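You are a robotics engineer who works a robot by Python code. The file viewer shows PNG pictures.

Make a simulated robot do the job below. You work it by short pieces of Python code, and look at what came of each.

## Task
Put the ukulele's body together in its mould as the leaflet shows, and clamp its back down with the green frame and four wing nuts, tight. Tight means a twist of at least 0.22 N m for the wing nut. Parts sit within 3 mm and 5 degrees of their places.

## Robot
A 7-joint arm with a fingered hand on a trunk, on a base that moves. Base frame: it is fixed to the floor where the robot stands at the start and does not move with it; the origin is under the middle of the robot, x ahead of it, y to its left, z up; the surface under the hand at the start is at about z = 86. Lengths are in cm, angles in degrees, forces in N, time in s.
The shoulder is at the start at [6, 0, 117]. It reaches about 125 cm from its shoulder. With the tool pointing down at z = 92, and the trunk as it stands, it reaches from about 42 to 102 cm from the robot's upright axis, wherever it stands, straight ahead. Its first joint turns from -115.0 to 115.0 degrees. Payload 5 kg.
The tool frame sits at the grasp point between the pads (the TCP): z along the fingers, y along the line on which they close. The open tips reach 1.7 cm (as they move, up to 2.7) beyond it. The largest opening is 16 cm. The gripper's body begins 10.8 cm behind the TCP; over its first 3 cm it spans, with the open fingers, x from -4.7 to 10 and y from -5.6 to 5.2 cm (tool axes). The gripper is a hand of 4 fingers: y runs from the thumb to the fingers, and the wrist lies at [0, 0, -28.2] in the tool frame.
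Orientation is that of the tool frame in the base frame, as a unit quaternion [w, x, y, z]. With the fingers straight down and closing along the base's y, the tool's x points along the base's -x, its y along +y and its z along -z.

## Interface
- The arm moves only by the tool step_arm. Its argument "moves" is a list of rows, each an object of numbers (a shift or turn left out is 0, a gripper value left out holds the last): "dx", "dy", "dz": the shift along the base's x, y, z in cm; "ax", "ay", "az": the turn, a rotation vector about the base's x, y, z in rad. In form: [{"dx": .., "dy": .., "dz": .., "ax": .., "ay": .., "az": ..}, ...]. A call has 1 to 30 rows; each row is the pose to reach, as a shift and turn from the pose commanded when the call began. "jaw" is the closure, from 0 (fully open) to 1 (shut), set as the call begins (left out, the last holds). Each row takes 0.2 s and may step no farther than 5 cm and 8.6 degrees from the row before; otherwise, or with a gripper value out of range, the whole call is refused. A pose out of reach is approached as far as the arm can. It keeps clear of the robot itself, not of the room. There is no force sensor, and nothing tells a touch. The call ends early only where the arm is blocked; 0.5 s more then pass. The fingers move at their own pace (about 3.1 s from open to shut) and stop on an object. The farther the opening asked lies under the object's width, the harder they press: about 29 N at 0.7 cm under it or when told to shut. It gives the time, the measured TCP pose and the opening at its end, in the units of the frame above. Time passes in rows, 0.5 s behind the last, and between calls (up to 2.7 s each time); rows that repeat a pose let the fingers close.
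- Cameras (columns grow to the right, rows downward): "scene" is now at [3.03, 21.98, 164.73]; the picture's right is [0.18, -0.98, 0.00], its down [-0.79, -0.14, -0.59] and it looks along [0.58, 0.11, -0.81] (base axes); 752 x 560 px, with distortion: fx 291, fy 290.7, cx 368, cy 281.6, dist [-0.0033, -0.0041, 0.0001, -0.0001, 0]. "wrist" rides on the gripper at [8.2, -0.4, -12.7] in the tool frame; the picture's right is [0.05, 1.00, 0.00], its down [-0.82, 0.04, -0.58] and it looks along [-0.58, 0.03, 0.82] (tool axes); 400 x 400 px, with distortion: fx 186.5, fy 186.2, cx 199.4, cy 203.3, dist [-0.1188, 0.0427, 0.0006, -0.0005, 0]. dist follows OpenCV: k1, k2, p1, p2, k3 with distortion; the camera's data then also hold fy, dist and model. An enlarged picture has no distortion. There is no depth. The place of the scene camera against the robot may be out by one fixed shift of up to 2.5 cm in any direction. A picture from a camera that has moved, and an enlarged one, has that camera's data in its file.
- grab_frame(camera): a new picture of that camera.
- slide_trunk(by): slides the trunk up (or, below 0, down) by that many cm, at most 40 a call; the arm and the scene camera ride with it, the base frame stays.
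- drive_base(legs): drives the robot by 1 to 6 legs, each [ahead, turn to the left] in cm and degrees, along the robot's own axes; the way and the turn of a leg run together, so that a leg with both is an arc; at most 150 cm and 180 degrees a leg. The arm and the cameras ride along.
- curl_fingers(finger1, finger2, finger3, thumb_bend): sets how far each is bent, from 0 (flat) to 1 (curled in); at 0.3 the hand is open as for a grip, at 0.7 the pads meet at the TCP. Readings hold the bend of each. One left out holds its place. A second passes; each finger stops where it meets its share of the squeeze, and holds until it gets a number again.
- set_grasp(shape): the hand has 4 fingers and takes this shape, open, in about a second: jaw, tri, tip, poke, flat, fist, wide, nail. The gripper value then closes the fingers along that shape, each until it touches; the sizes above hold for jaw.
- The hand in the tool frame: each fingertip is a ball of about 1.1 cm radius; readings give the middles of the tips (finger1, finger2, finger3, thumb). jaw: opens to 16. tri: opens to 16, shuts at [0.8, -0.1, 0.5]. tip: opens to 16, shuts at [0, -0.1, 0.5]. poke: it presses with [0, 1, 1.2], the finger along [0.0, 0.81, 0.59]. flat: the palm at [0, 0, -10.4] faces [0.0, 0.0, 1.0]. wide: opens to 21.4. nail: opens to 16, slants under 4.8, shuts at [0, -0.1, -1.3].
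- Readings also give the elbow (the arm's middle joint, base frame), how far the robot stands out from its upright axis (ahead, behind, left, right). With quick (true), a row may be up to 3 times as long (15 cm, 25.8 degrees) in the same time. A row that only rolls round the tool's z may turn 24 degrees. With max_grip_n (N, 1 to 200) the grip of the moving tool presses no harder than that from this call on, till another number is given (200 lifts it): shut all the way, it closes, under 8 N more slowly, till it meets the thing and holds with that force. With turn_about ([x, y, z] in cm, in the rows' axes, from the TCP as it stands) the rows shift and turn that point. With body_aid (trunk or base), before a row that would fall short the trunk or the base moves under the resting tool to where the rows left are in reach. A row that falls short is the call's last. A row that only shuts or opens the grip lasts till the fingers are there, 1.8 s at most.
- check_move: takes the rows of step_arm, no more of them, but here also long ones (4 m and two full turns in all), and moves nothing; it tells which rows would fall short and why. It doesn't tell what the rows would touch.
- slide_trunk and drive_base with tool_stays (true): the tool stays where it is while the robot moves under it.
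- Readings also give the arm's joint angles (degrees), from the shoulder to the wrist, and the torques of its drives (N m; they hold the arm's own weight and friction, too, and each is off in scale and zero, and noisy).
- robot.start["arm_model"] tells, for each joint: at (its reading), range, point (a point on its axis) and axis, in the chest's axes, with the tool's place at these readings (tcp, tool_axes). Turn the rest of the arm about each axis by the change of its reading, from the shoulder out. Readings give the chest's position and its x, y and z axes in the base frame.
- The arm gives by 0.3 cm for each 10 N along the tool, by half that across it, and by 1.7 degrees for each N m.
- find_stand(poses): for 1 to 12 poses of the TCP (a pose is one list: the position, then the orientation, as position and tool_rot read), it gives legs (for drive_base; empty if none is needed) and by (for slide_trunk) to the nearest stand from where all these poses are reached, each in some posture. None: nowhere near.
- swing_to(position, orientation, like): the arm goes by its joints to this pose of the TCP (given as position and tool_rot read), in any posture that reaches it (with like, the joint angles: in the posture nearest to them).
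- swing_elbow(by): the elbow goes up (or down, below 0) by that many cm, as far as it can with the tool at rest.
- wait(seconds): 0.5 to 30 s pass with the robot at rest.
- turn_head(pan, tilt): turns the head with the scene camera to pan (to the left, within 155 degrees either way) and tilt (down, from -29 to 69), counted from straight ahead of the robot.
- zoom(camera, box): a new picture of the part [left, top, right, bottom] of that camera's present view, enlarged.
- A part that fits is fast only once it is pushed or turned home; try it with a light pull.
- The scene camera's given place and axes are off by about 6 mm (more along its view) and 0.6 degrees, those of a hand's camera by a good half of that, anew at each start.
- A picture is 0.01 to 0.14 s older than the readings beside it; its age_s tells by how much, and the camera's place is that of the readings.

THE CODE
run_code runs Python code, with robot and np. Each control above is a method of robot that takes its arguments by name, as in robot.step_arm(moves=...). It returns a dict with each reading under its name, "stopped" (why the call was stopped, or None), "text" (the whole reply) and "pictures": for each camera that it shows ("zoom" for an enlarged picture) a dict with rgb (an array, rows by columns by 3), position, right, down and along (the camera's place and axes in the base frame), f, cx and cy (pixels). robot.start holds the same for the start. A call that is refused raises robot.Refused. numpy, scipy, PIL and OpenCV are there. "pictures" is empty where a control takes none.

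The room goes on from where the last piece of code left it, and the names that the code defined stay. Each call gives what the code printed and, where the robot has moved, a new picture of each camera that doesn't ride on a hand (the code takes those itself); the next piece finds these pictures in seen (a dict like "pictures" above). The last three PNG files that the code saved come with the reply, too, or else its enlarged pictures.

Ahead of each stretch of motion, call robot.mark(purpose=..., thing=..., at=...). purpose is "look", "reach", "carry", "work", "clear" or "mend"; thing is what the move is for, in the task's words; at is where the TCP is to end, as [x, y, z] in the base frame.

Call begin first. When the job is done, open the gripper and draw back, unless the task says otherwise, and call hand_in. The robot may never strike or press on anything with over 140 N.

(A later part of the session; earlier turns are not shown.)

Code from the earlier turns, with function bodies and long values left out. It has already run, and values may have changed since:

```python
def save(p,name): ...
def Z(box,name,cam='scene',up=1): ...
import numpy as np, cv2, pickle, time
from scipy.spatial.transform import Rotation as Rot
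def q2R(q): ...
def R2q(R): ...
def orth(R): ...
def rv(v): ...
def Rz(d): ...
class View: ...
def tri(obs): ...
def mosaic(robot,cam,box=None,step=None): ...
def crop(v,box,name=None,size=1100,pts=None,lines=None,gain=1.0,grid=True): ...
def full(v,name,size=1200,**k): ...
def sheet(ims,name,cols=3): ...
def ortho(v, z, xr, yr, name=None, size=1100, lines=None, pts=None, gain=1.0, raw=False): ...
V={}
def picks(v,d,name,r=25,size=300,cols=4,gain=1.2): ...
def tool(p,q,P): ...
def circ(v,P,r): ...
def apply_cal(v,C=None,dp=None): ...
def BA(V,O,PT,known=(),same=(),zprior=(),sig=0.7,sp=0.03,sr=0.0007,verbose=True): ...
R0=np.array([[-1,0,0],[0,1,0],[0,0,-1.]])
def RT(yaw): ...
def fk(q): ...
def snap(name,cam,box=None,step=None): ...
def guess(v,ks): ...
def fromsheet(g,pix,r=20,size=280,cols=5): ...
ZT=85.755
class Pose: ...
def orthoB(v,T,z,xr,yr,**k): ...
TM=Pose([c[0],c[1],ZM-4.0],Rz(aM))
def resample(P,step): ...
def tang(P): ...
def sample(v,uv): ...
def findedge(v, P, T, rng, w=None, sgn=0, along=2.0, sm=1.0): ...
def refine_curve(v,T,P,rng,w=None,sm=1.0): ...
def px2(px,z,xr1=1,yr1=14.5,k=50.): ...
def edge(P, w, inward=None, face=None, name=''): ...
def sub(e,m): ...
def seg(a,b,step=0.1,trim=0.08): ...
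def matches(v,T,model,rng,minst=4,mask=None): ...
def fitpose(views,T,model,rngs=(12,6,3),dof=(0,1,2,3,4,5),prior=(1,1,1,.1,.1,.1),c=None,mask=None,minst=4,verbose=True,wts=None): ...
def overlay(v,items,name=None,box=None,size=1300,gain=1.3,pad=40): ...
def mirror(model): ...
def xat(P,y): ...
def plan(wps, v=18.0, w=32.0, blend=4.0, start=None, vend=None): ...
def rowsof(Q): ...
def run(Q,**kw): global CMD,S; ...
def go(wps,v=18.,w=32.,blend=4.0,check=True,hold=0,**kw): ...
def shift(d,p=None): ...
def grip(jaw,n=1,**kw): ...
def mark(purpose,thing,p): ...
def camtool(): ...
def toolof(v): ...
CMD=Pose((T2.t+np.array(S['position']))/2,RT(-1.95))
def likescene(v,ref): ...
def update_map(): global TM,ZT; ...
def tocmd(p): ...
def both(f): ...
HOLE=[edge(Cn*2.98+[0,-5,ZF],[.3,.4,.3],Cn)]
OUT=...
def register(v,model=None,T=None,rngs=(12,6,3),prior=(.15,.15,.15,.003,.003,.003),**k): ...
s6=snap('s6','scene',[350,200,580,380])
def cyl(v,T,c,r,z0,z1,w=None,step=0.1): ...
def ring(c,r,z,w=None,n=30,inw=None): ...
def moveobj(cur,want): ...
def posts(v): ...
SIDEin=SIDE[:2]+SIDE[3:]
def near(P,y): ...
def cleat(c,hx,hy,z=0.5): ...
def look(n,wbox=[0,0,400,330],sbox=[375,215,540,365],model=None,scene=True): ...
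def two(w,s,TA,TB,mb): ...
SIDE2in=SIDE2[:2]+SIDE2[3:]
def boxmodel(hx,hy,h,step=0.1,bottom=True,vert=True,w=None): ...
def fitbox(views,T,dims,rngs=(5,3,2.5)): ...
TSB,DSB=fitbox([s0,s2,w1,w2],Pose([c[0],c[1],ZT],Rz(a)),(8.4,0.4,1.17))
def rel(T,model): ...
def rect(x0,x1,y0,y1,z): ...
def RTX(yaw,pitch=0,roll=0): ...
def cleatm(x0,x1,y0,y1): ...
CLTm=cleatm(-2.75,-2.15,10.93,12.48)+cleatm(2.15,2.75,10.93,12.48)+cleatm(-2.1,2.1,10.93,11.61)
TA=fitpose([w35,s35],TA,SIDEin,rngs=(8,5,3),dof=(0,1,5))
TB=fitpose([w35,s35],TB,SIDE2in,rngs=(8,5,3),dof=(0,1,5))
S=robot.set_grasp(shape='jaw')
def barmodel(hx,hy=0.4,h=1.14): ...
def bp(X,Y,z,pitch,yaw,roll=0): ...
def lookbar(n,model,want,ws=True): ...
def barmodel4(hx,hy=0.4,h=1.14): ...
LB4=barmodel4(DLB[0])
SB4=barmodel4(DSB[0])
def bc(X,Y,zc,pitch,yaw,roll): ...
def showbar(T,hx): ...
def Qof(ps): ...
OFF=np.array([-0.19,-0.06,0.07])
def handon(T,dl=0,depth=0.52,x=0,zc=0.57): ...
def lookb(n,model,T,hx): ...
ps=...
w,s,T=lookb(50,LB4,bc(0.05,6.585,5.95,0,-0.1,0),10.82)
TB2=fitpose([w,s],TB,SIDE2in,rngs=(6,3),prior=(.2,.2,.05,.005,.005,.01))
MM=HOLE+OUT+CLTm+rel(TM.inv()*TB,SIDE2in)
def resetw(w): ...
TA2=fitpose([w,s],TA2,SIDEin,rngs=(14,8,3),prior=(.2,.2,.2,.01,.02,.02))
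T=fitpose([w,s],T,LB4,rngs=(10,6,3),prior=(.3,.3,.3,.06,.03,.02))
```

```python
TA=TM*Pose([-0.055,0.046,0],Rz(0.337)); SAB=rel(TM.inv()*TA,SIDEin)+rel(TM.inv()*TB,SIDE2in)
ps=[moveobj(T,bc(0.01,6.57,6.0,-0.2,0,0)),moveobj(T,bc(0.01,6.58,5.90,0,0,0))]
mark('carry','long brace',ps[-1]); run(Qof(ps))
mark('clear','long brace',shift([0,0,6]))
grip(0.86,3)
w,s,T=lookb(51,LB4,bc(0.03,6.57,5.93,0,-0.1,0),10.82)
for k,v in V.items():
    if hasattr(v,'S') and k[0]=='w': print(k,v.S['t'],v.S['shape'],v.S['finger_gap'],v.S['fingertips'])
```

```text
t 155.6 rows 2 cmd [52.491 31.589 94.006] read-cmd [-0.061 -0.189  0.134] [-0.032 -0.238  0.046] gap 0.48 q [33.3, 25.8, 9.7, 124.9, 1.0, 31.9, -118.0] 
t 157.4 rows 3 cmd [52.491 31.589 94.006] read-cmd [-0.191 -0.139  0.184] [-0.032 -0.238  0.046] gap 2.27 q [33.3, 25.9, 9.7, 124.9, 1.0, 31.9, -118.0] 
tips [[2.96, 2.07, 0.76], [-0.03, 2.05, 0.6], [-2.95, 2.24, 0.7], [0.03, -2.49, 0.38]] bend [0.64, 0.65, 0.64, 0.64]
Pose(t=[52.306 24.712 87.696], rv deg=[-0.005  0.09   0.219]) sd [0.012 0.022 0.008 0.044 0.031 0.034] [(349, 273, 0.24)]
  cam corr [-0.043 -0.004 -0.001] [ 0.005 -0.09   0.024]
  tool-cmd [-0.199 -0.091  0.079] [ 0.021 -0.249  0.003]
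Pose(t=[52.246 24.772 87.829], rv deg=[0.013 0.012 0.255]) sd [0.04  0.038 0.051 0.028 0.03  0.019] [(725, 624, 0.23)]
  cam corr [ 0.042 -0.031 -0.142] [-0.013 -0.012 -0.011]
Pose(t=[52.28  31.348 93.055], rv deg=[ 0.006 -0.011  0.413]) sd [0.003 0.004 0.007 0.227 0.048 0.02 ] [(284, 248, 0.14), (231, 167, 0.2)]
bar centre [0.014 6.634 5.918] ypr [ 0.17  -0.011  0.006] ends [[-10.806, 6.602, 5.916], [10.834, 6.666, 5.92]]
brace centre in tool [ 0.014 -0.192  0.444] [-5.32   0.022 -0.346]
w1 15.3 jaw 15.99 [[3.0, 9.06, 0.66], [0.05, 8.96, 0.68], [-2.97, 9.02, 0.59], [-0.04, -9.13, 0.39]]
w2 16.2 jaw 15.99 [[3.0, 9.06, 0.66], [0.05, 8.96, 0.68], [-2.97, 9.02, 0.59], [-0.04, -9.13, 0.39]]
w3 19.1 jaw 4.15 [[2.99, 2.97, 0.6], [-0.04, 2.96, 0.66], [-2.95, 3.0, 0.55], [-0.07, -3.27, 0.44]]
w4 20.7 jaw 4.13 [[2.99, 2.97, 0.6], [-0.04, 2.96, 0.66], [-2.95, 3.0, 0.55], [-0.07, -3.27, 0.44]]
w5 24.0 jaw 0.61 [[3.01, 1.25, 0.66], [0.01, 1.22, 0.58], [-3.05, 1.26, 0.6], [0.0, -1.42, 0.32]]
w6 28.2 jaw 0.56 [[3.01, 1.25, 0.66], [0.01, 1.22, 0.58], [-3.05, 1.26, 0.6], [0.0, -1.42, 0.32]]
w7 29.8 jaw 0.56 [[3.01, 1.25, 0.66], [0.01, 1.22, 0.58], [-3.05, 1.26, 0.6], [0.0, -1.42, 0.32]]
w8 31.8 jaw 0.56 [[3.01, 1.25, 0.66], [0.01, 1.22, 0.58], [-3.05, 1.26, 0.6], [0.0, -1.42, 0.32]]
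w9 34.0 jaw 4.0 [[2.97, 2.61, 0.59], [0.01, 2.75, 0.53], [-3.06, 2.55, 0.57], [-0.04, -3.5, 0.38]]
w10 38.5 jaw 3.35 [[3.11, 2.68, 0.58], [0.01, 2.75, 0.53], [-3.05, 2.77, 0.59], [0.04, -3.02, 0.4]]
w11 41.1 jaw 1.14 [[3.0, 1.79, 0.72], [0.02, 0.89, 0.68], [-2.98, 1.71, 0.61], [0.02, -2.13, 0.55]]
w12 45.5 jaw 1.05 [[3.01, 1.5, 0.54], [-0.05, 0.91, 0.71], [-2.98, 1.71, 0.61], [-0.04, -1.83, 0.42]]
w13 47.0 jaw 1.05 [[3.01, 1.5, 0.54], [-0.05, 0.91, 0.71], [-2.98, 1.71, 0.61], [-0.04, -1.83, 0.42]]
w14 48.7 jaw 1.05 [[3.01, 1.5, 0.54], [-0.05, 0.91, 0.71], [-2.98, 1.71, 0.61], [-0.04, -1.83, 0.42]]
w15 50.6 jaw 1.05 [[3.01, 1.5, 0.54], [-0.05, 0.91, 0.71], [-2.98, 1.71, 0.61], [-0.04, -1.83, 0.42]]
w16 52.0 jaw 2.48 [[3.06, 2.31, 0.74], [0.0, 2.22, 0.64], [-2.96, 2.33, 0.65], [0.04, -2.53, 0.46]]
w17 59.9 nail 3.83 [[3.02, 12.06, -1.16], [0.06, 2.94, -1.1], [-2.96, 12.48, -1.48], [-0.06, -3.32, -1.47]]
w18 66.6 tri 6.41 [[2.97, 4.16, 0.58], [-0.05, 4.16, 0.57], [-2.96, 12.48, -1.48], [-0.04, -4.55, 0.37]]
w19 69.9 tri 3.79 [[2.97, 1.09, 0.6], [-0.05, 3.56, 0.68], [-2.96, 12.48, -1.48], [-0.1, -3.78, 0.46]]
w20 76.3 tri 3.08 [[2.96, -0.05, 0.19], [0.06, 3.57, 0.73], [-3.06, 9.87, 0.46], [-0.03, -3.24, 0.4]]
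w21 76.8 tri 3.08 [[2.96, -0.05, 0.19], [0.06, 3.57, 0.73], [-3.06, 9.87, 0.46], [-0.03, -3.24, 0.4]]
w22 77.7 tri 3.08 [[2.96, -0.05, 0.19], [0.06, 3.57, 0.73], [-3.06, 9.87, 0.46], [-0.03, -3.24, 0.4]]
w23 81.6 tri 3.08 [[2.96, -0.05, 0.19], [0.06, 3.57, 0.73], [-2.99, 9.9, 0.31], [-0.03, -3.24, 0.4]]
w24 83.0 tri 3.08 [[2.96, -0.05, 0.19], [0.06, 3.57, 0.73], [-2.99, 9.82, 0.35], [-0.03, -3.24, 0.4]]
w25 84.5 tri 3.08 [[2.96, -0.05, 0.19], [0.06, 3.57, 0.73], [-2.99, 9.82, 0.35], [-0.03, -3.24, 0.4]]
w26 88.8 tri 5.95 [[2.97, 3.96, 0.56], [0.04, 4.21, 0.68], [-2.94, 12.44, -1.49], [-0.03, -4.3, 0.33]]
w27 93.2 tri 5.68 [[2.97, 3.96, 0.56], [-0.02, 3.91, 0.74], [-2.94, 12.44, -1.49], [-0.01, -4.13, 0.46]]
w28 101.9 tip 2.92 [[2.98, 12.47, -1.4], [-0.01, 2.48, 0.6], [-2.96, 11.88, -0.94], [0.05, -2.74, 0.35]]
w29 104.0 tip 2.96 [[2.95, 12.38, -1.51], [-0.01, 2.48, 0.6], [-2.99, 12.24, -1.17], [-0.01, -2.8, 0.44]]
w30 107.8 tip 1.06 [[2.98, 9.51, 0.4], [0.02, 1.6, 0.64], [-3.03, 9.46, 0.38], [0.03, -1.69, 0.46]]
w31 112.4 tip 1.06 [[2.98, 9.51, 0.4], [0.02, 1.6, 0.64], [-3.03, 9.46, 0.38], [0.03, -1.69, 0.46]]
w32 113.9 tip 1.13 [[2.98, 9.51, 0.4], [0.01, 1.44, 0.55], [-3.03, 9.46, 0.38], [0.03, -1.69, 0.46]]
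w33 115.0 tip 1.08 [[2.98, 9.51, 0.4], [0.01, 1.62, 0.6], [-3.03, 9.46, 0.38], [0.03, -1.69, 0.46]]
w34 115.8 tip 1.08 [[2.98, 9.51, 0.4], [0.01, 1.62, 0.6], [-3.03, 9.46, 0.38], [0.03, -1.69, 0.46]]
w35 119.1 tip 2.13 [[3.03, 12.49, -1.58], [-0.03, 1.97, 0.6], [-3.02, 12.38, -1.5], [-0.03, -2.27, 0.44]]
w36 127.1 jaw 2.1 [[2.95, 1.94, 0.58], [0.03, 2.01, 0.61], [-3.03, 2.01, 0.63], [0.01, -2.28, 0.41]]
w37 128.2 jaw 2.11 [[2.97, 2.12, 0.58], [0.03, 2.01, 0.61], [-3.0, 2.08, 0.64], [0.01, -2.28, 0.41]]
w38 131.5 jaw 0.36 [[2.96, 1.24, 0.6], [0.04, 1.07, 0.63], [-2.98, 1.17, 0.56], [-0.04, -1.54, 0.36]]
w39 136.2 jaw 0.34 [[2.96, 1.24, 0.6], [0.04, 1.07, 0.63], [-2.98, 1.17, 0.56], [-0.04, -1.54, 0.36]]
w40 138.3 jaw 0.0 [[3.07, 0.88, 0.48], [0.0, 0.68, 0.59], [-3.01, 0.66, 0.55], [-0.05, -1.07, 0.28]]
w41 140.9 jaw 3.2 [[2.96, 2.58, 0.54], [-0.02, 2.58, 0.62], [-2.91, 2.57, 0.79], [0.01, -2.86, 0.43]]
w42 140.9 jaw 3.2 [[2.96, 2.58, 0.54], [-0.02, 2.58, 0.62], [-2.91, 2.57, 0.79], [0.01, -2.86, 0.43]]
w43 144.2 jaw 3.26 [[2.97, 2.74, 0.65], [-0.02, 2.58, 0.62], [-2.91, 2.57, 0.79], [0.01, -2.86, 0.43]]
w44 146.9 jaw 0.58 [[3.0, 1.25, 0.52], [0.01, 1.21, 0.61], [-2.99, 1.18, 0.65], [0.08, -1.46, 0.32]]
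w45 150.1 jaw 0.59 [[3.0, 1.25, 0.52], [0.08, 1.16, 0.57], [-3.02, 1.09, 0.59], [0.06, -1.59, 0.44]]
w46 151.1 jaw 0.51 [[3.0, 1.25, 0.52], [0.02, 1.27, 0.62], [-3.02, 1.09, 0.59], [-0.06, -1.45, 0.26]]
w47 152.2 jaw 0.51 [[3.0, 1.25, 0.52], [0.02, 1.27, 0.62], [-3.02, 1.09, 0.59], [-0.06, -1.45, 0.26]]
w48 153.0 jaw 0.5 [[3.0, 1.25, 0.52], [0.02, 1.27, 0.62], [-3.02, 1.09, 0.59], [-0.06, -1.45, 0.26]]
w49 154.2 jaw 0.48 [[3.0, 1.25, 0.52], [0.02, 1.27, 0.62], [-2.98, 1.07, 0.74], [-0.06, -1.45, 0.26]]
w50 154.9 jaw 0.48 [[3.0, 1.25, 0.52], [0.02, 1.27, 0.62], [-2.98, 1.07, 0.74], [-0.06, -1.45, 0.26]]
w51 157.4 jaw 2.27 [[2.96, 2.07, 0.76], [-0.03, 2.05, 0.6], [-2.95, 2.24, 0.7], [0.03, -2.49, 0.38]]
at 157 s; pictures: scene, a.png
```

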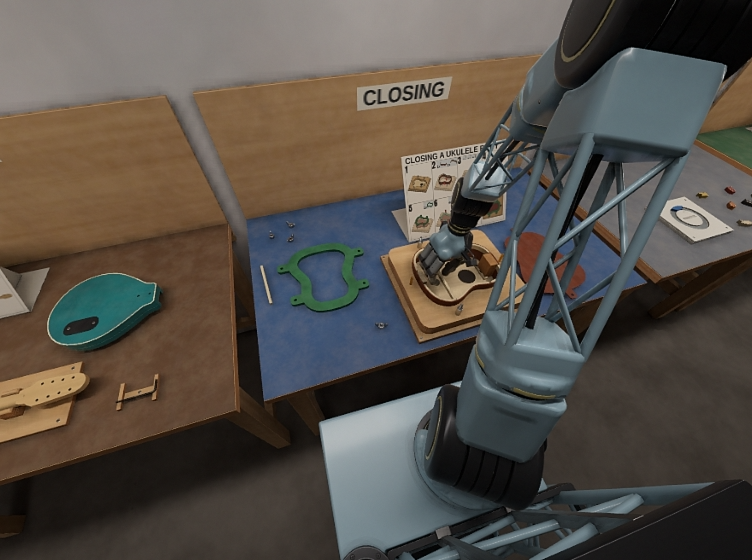

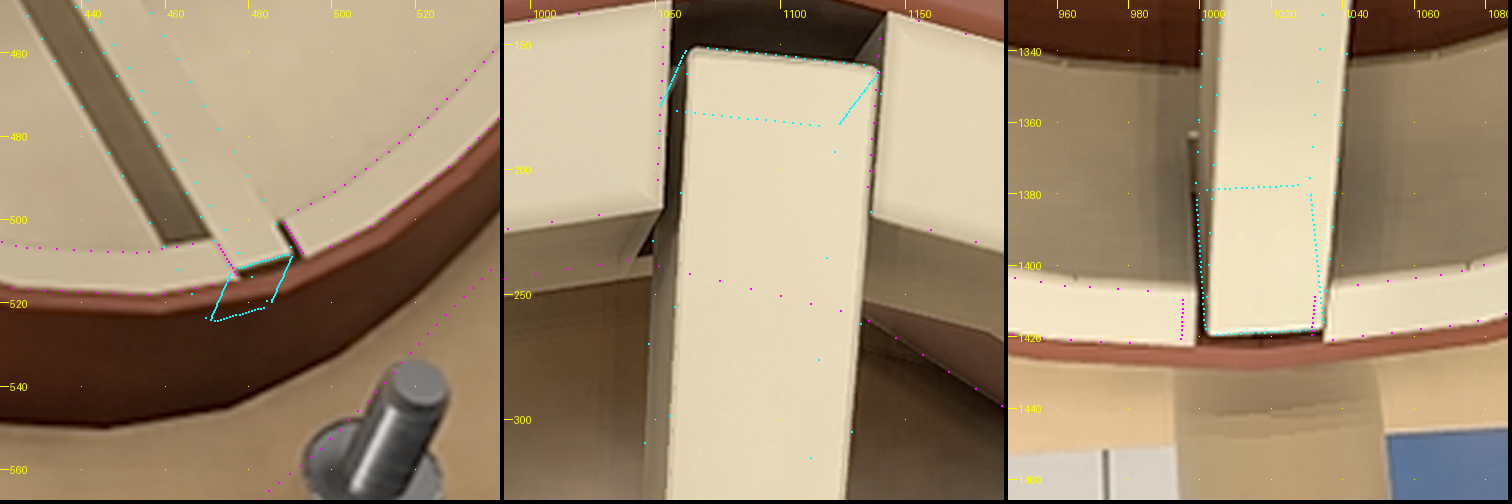

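```python
TLB=T
up=Pose(CMD.t+[0,0,3],CMD.R); up2=Pose(CMD.t+[1,3,9],RT(0))
mark('clear','long brace',up2); go([up,up2],v=12,blend=2)
r=robot.set_grasp(shape='nail'); S=r; print(S['fingertips'],S['finger_gap'])
w=snap('w52','wrist',[0,0,400,330]); resetw(w); s=snap('s52','scene',[375,215,540,365]); likescene(s,s6)
register(w,HOLE+OUT+CLTm+posts(w),rngs=(10,6,3),prior=(.1,.1,.1,.002,.002,.002))
register(s,HOLE+OUT+CLTm+posts(s),rngs=(6,3),prior=(.1,.1,.1,.001,.001,.001))
TA2=fitpose([w,s],TA,SIDEin,rngs=(10,6,3),prior=(.2,.2,.02,.002,.002,.02)); TB2=fitpose([w,s],TB,SIDE2in,rngs=(8,5,3),prior=(.2,.2,.02,.002,.002,.02)); print(TM.inv()*TA2,TM.inv()*TB2)
T=fitpose([w,s],TLB,LB4,rngs=(6,3),prior=(.3,.3,.3,.02,.03,.02)); showbar(T,10.82)
overlay(s,[(TA2,SIDEin),(TB2,SIDE2in),(T,LB4)],'a.png',box=[180,120,800,620]); overlay(w,[(TA2,SIDEin),(TB2,SIDE2in),(T,LB4)],'b.png',box=[0,0,2100,1740])
```

```text
t 159.2 rows 7 cmd [ 53.491  34.589 103.006] read-cmd [-0.131  0.031 -0.116] [0.115 0.115 0.229] gap 2.27 q [26.4, 16.0, 8.8, 124.3, -3.7, 40.0, -107.2] 
[[3.06, 12.06, -1.24], [0.03, 8.94, 0.67], [-2.99, 11.51, -0.58], [-0.02, -9.06, 0.6]] 16.01
Pose(t=[52.332 24.657 87.787], rv deg=[-0.031 -0.044  0.332]) sd [0.022 0.02  0.014 0.033 0.045 0.021] [(651, 591, 0.22)]
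  cam corr [-0.001  0.053 -0.069] [ 0.031  0.044 -0.088]
  tool-cmd [-0.208 -0.022  0.025] [0.088 0.101 0.027]
Pose(t=[52.257 24.76  87.804], rv deg=[-0.001  0.02   0.267]) sd [0.041 0.04  0.052 0.031 0.03  0.019] [(682, 586, 0.24)]
  cam corr [ 0.028 -0.028 -0.113] [ 0.001 -0.02  -0.023]
Pose(t=[52.243 24.753 87.721], rv deg=[-0.01   0.026  0.531]) sd [0.005 0.004 0.009 0.029 0.049 0.019] [(395, 363, 0.24), (295, 270, 0.26)]
Pose(t=[52.375 24.717 87.713], rv deg=[-0.005 -0.176  0.372]) sd [0.009 0.006 0.01  0.041 0.055 0.047] [(457, 445, 0.14), (397, 381, 0.19)]
Pose(t=[-0.052  0.039  0.014], rv deg=[-0.01   0.026  0.287]) Pose(t=[0.081 0.003 0.006], rv deg=[-0.005 -0.176  0.128])
Pose(t=[52.284 31.343 93.052], rv deg=[ 0.208 -0.021  0.373]) sd [0.005 0.006 0.01  0.314 0.065 0.03 ] [(287, 230, 0.11), (340, 288, 0.14)]
bar centre [0.018 6.627 5.915] ypr [ 0.129 -0.021  0.208] ends [[-10.802, 6.603, 5.911], [10.838, 6.652, 5.919]]
at 160 s; pictures: scene, a.png, b.png
```

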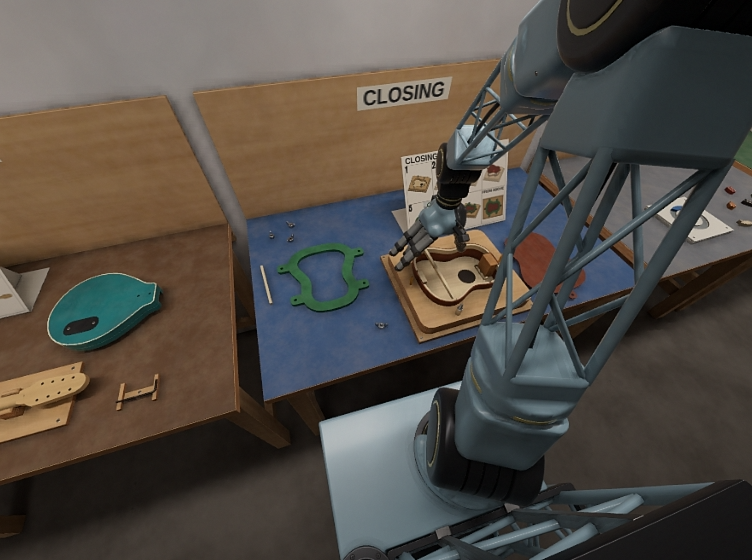

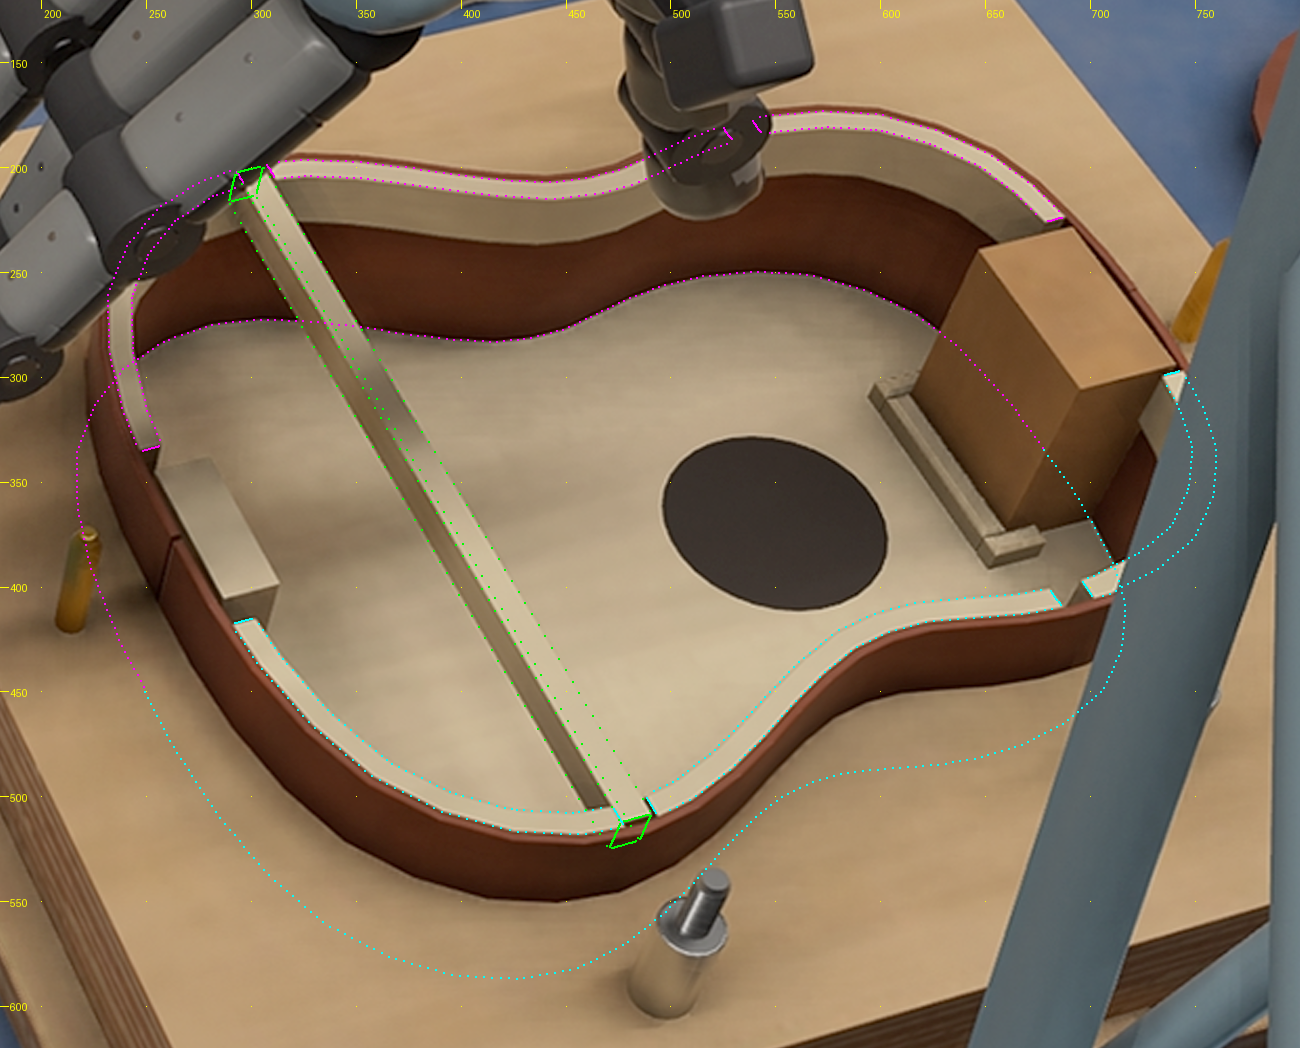

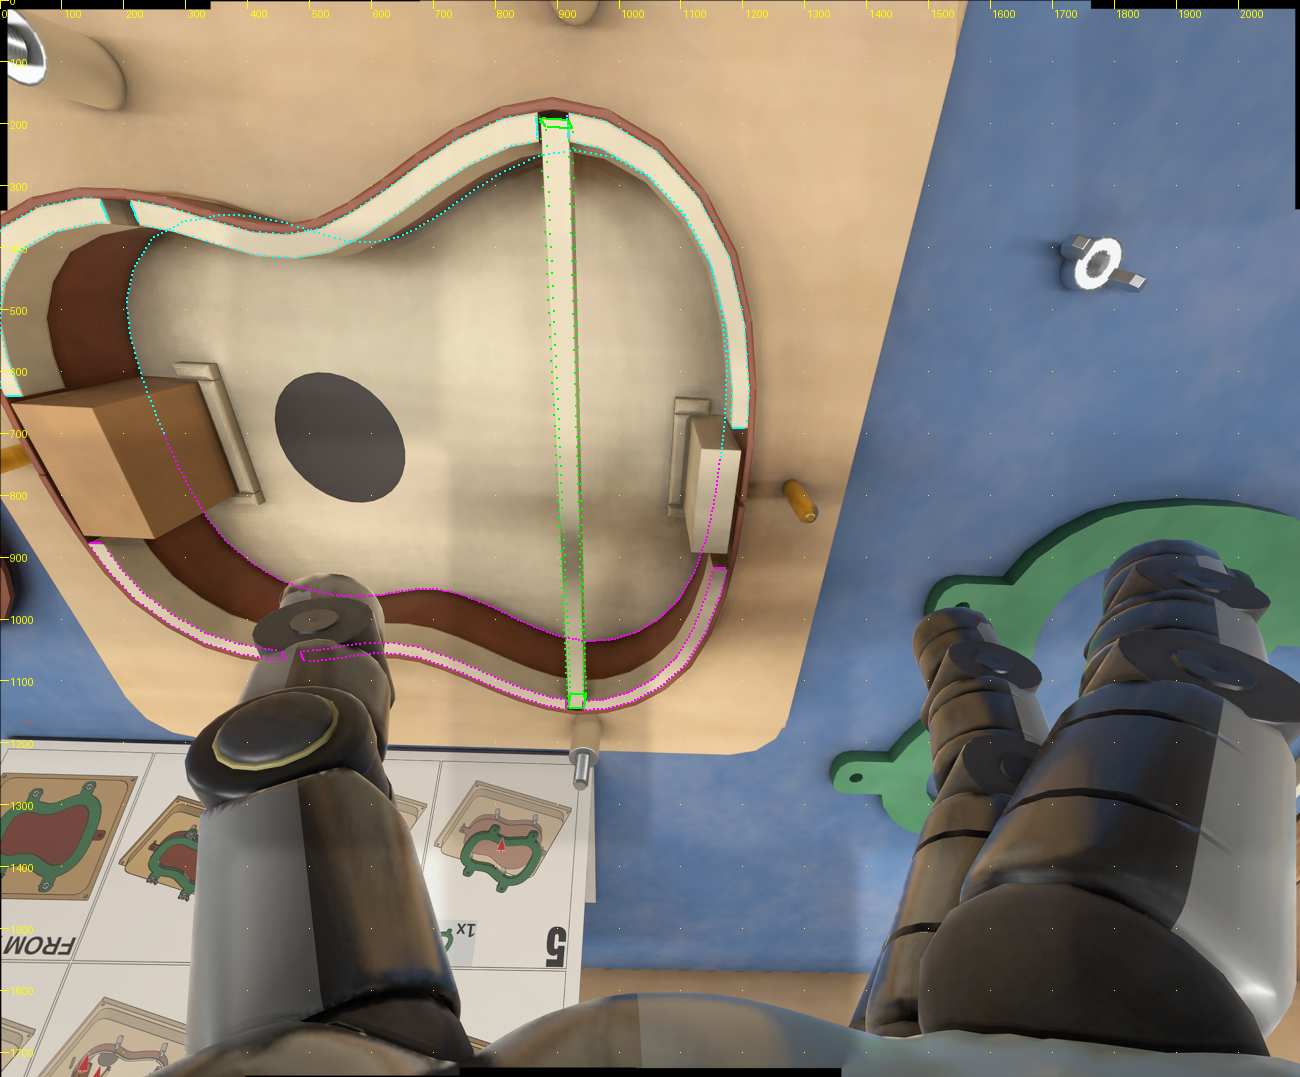

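```python
TA=TM*Pose([-0.052,0.039,0],Rz(0.287)); TB=TM*Pose([0.066,0.003,0],Rz(0.128)); SAB=rel(TM.inv()*TA,SIDEin)+rel(TM.inv()*TB,SIDE2in); TLB=T
print(TSB)
c=TSB([0,0,0]); hov=tocmd(Pose([c[0],c[1]+0.1,ZT+4.0],RT(5.18)))
mid=Pose([64,68,101],RT(4)); pre=Pose(hov.t+[-0.5,-1.5,4.5],hov.R)
mark('reach','short brace',hov)
go([mid,pre,hov],v=24,blend=7,jaw=0.875)
print(S['fingertips'])
w=snap('w53','wrist',[0,0,400,400]); resetw(w)
s=snap('s53','scene',[200,190,400,350]); likescene(s,s6)
full(w,'a.png'); full(s,'b.png')
```

```text
Pose(t=[69.764 85.092 85.901], rv deg=[0.    0.    5.183])
t 163.6 rows 15 cmd [69.954 85.252 89.831] read-cmd [-0.164  0.078  0.099] [-0.12   0.109 -0.136] gap 2.05 q [-21.2, 44.8, 11.5, 94.2, -12.3, 42.2, -58.4] 
[[3.01, 12.05, -1.01], [-0.06, 1.99, -1.23], [-2.97, 11.93, -1.0], [0.0, -2.42, -1.44]]
at 164 s; pictures: scene, a.png, b.png
```

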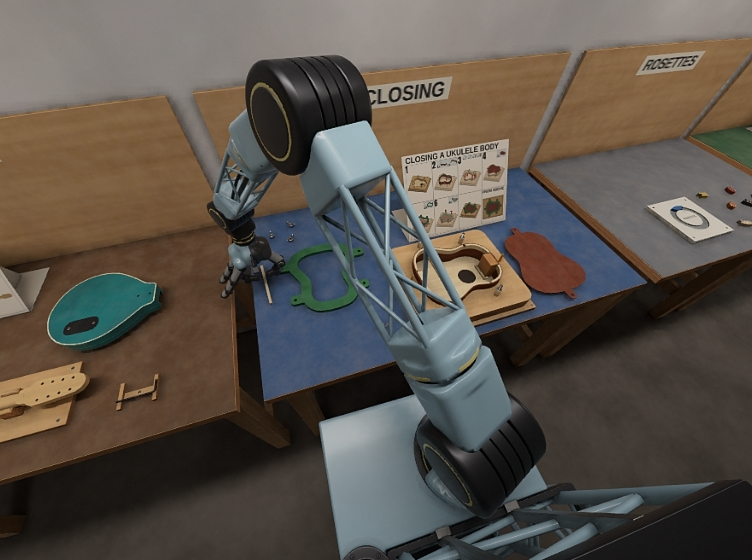

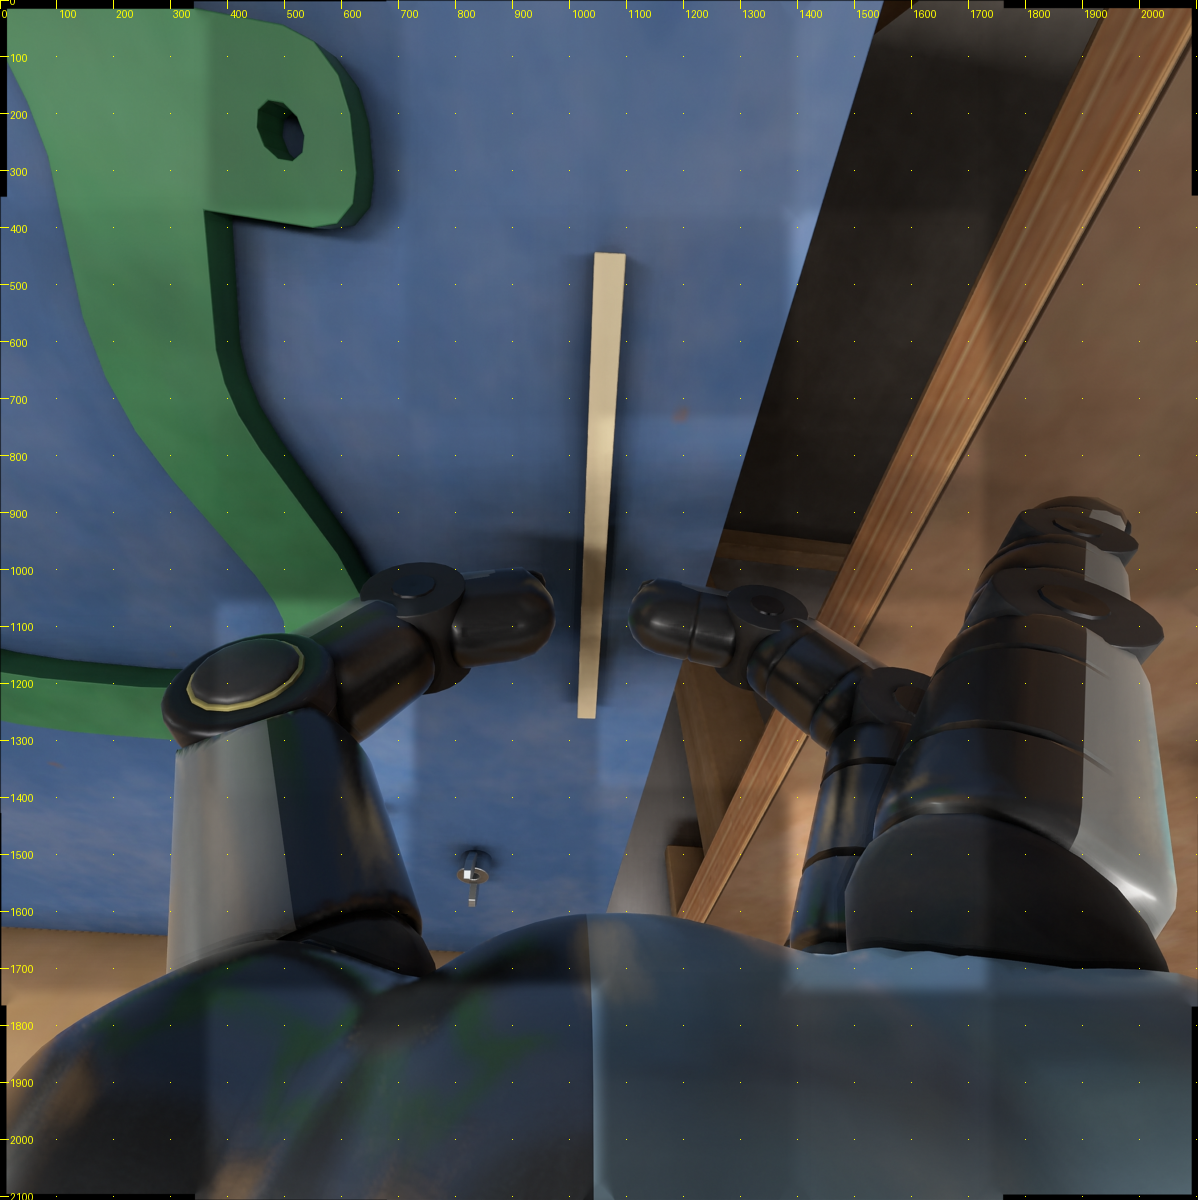

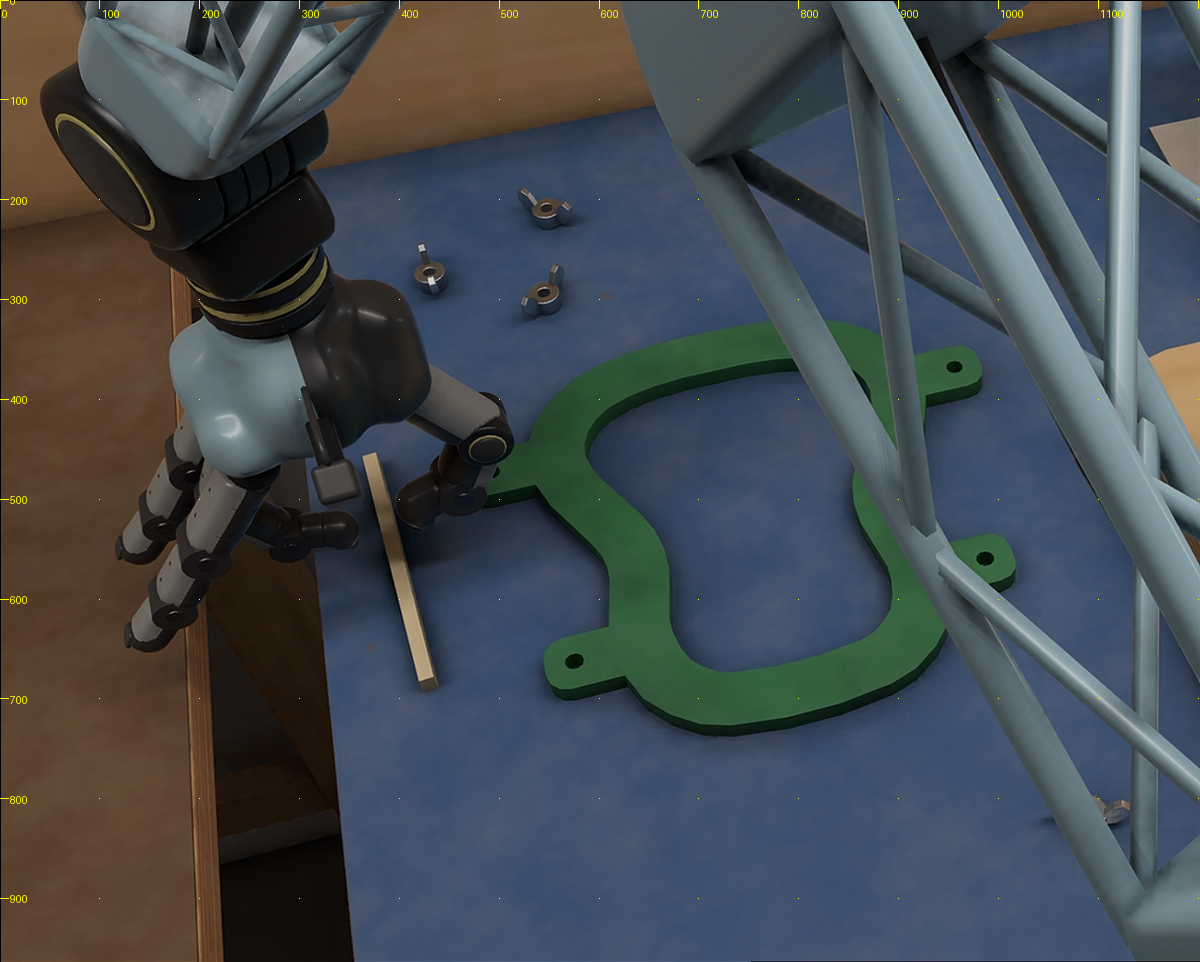

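```python
print([m for m in dir(w) if not m.startswith('_')])
T=fitpose([w],TSB,SB4,rngs=(10,6,3),dof=(0,1,5),prior=(1,1,1,.1,.1,.1)); H=toolof(w); print('in tool',H.inv()(T([0,0,0])))
def rayof(v,u): 
    d=np.array([(u[0]-v.cx)/v.f,(u[1]-v.cy)/v.f,1.0]); return v.R.T@d/np.linalg.norm(d)
def planeline(v,a,b): n=np.cross(rayof(v,a),rayof(v,b)); n/=np.linalg.norm(n); return n,n@v.pos
def lineat(p1,p2,x):
    A=np.array([p1[0],p2[0],[1,0,0]]); return np.linalg.solve(A,[p1[1],p2[1],x])
p1=planeline(w,(2090,85),(1240,1610)); p2=planeline(s,(170,275),(198,950))
print([lineat(p1,p2,x).round(1) for x in (65,75)])
p1=planeline(w,(1540,30),(1065,1600)); p2=planeline(s,(305,460),(354,950))
print([lineat(p1,p2,x).round(1) for x in (65,75)])
sheet([crop(w,[760,940,1320,1240],size=1100,gain=2.2),crop(s,[240,450,520,600],size=1100,gain=2.2)],'a.png',1)
```

```text
['R', 'R0', 'S', 'cam', 'cx', 'cy', 'f', 'f0', 'img', 'onz', 'pos', 'pos0', 'proj', 'ray', 'tp', 'tq']
Pose(t=[69.736 85.129 85.901], rv deg=[0.    0.    5.364]) sd [0.005 0.004 0.    0.    0.    0.042] [(115, 115, 0.07)]
in tool [-0.    -0.113  4.032]
[array([65. , 96.7, 86.3]), array([75. , 96.8, 86.2])]
[array([65. , 89.5, 86.4]), array([75. , 89.5, 86.7])]
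at 164 s; pictures: a.png
```

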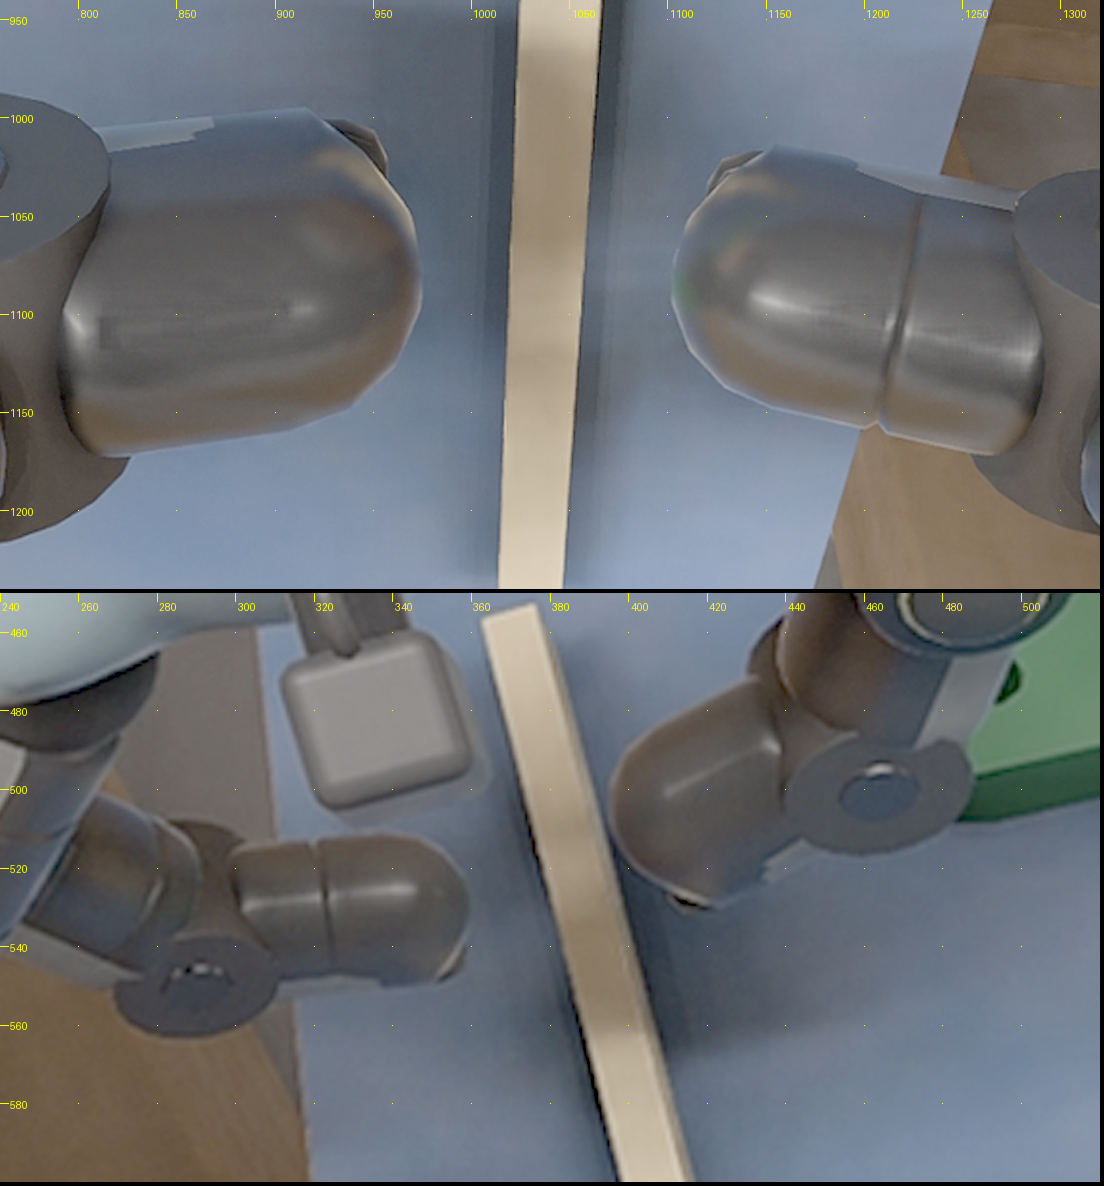

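```python
TSB=T
Hw=Pose(TSB([0,0,0.5])-RT(5.36)@[0,-0.14,0],RT(5.36))
g=moveobj(H,Hw); mark('reach','short brace',g)
go([g],v=6)
grip(1.0,7,max_grip_n=5)
w=snap('w54','wrist',[0,0,400,400]); resetw(w)
s=snap('s54','scene',[200,230,320,330]); likescene(s,s6)
T=fitpose([w],TSB,SB4,rngs=(10,6,3),dof=(0,1,5),prior=(1,1,1,.1,.1,.1)); H=toolof(w); print('in tool',H.inv()(T([0,0,0])))
sheet([crop(w,[760,900,1320,1240],size=1000,gain=2.2),full(s,None,size=1000)],'a.png',1); overlay(w,[(T,SB4)],'b.png',box=[600,100,1500,1500])
```

```text
t 165.1 rows 5 cmd [69.948 85.276 86.299] read-cmd [-0.158 -0.076 -0.019] [-0.169 -0.065  0.073] gap 2.1 q [-21.4, 47.7, 11.1, 94.2, -13.1, 39.4, -58.3] 
t 167.2 rows 7 cmd [69.948 85.276 86.299] read-cmd [-0.128  0.124  0.251] [ 0.289 -0.044  0.188] gap 0.32 q [-21.2, 47.5, 11.3, 94.3, -13.0, 39.2, -58.5] 
tips [[3.07, 10.18, 0.14], [0.0, 1.04, -1.3], [-3.0, 10.57, -0.08], [-0.02, -1.56, -1.49]] bend [0.21, 0.75, 0.18, 0.86]
Pose(t=[69.709 85.031 85.901], rv deg=[0.    0.    5.301]) sd [0.004 0.004 0.    0.    0.    0.039] [(121, 101, 0.24)]
in tool [ 0.058 -0.259  0.575]
at 167 s; pictures: scene, a.png, b.png
```

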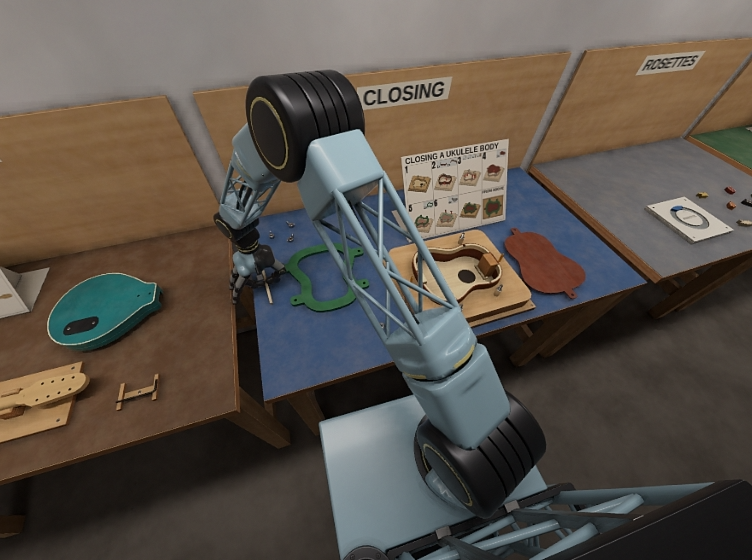

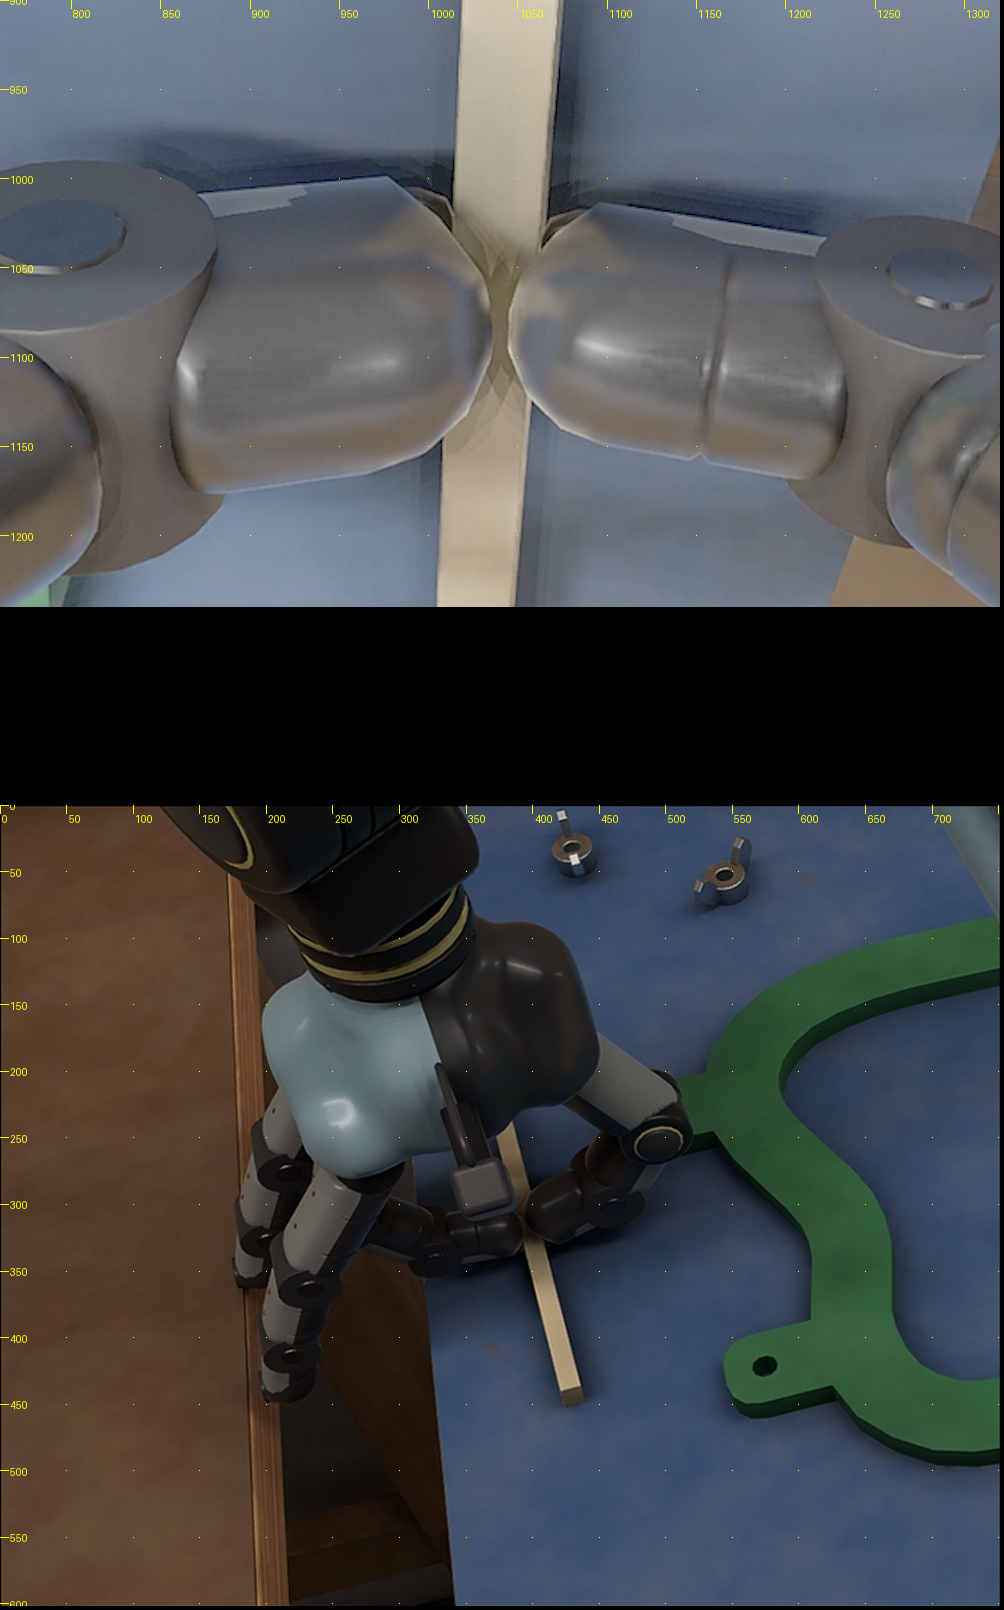

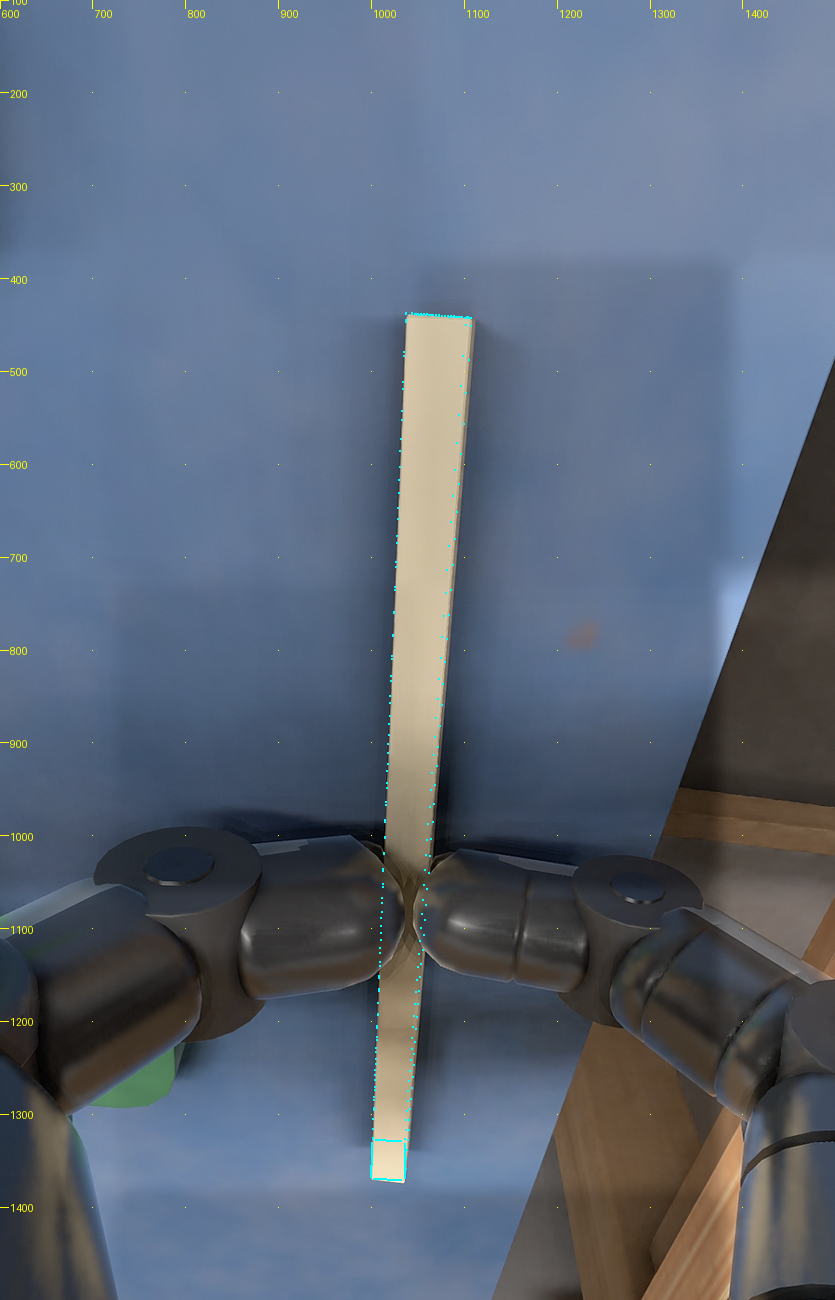

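```python
mark('carry','short brace',shift([0,0,4]))
run(Qof([shift([0,0,z]) for z in (0.6,1.4,2.6,4.0)]))
w0_=w; w=snap('w55','wrist',[100,30,300,300]); resetw(w)
s=snap('s55','scene',[200,230,320,330]); likescene(s,s6)
T=toolof(w)*H.inv()*T; H=toolof(w)
T=fitpose([w],T,SB4,rngs=(10,6,3),prior=(.1,.2,.2,.15,.05,.03))
def inhand(T,H): print('brace centre in tool',H.inv()(T([0,0,0.57])).round(3),'rel rot',np.degrees(Rot.from_matrix((H.R@R0.T).T@T.R).as_rotvec()).round(2))
inhand(T,H); print(S['fingertips'])
sheet([crop(w,[w.cx-250,w.cy-180,w.cx+250,w.cy+150],size=900,gain=2.2),overlay(s,[(T,SB4)],size=900)],'a.png',1); overlay(w,[(T,SB4)],'b.png')
```

```text
t 168.4 rows 4 cmd [69.948 85.276 90.299] read-cmd [-0.278 -0.186  0.121] [-0.169 -0.066  0.188] gap 0.06 q [-20.7, 44.3, 12.0, 94.5, -12.6, 42.4, -58.8] 
Pose(t=[69.637 85.032 89.701], rv deg=[12.444 -0.291  5.455]) sd [0.005 0.006 0.046 0.303 0.316 0.035] [(246, 241, 0.11)]
brace centre in tool [ 0.048 -0.225  0.154] rel rot [12.44 -0.81 -0.05]
[[3.01, 10.12, 0.2], [0.0, 0.86, -1.18], [-2.97, 9.98, 0.24], [-0.04, -1.54, -1.42]]
at 168 s; pictures: scene, a.png, b.png
```

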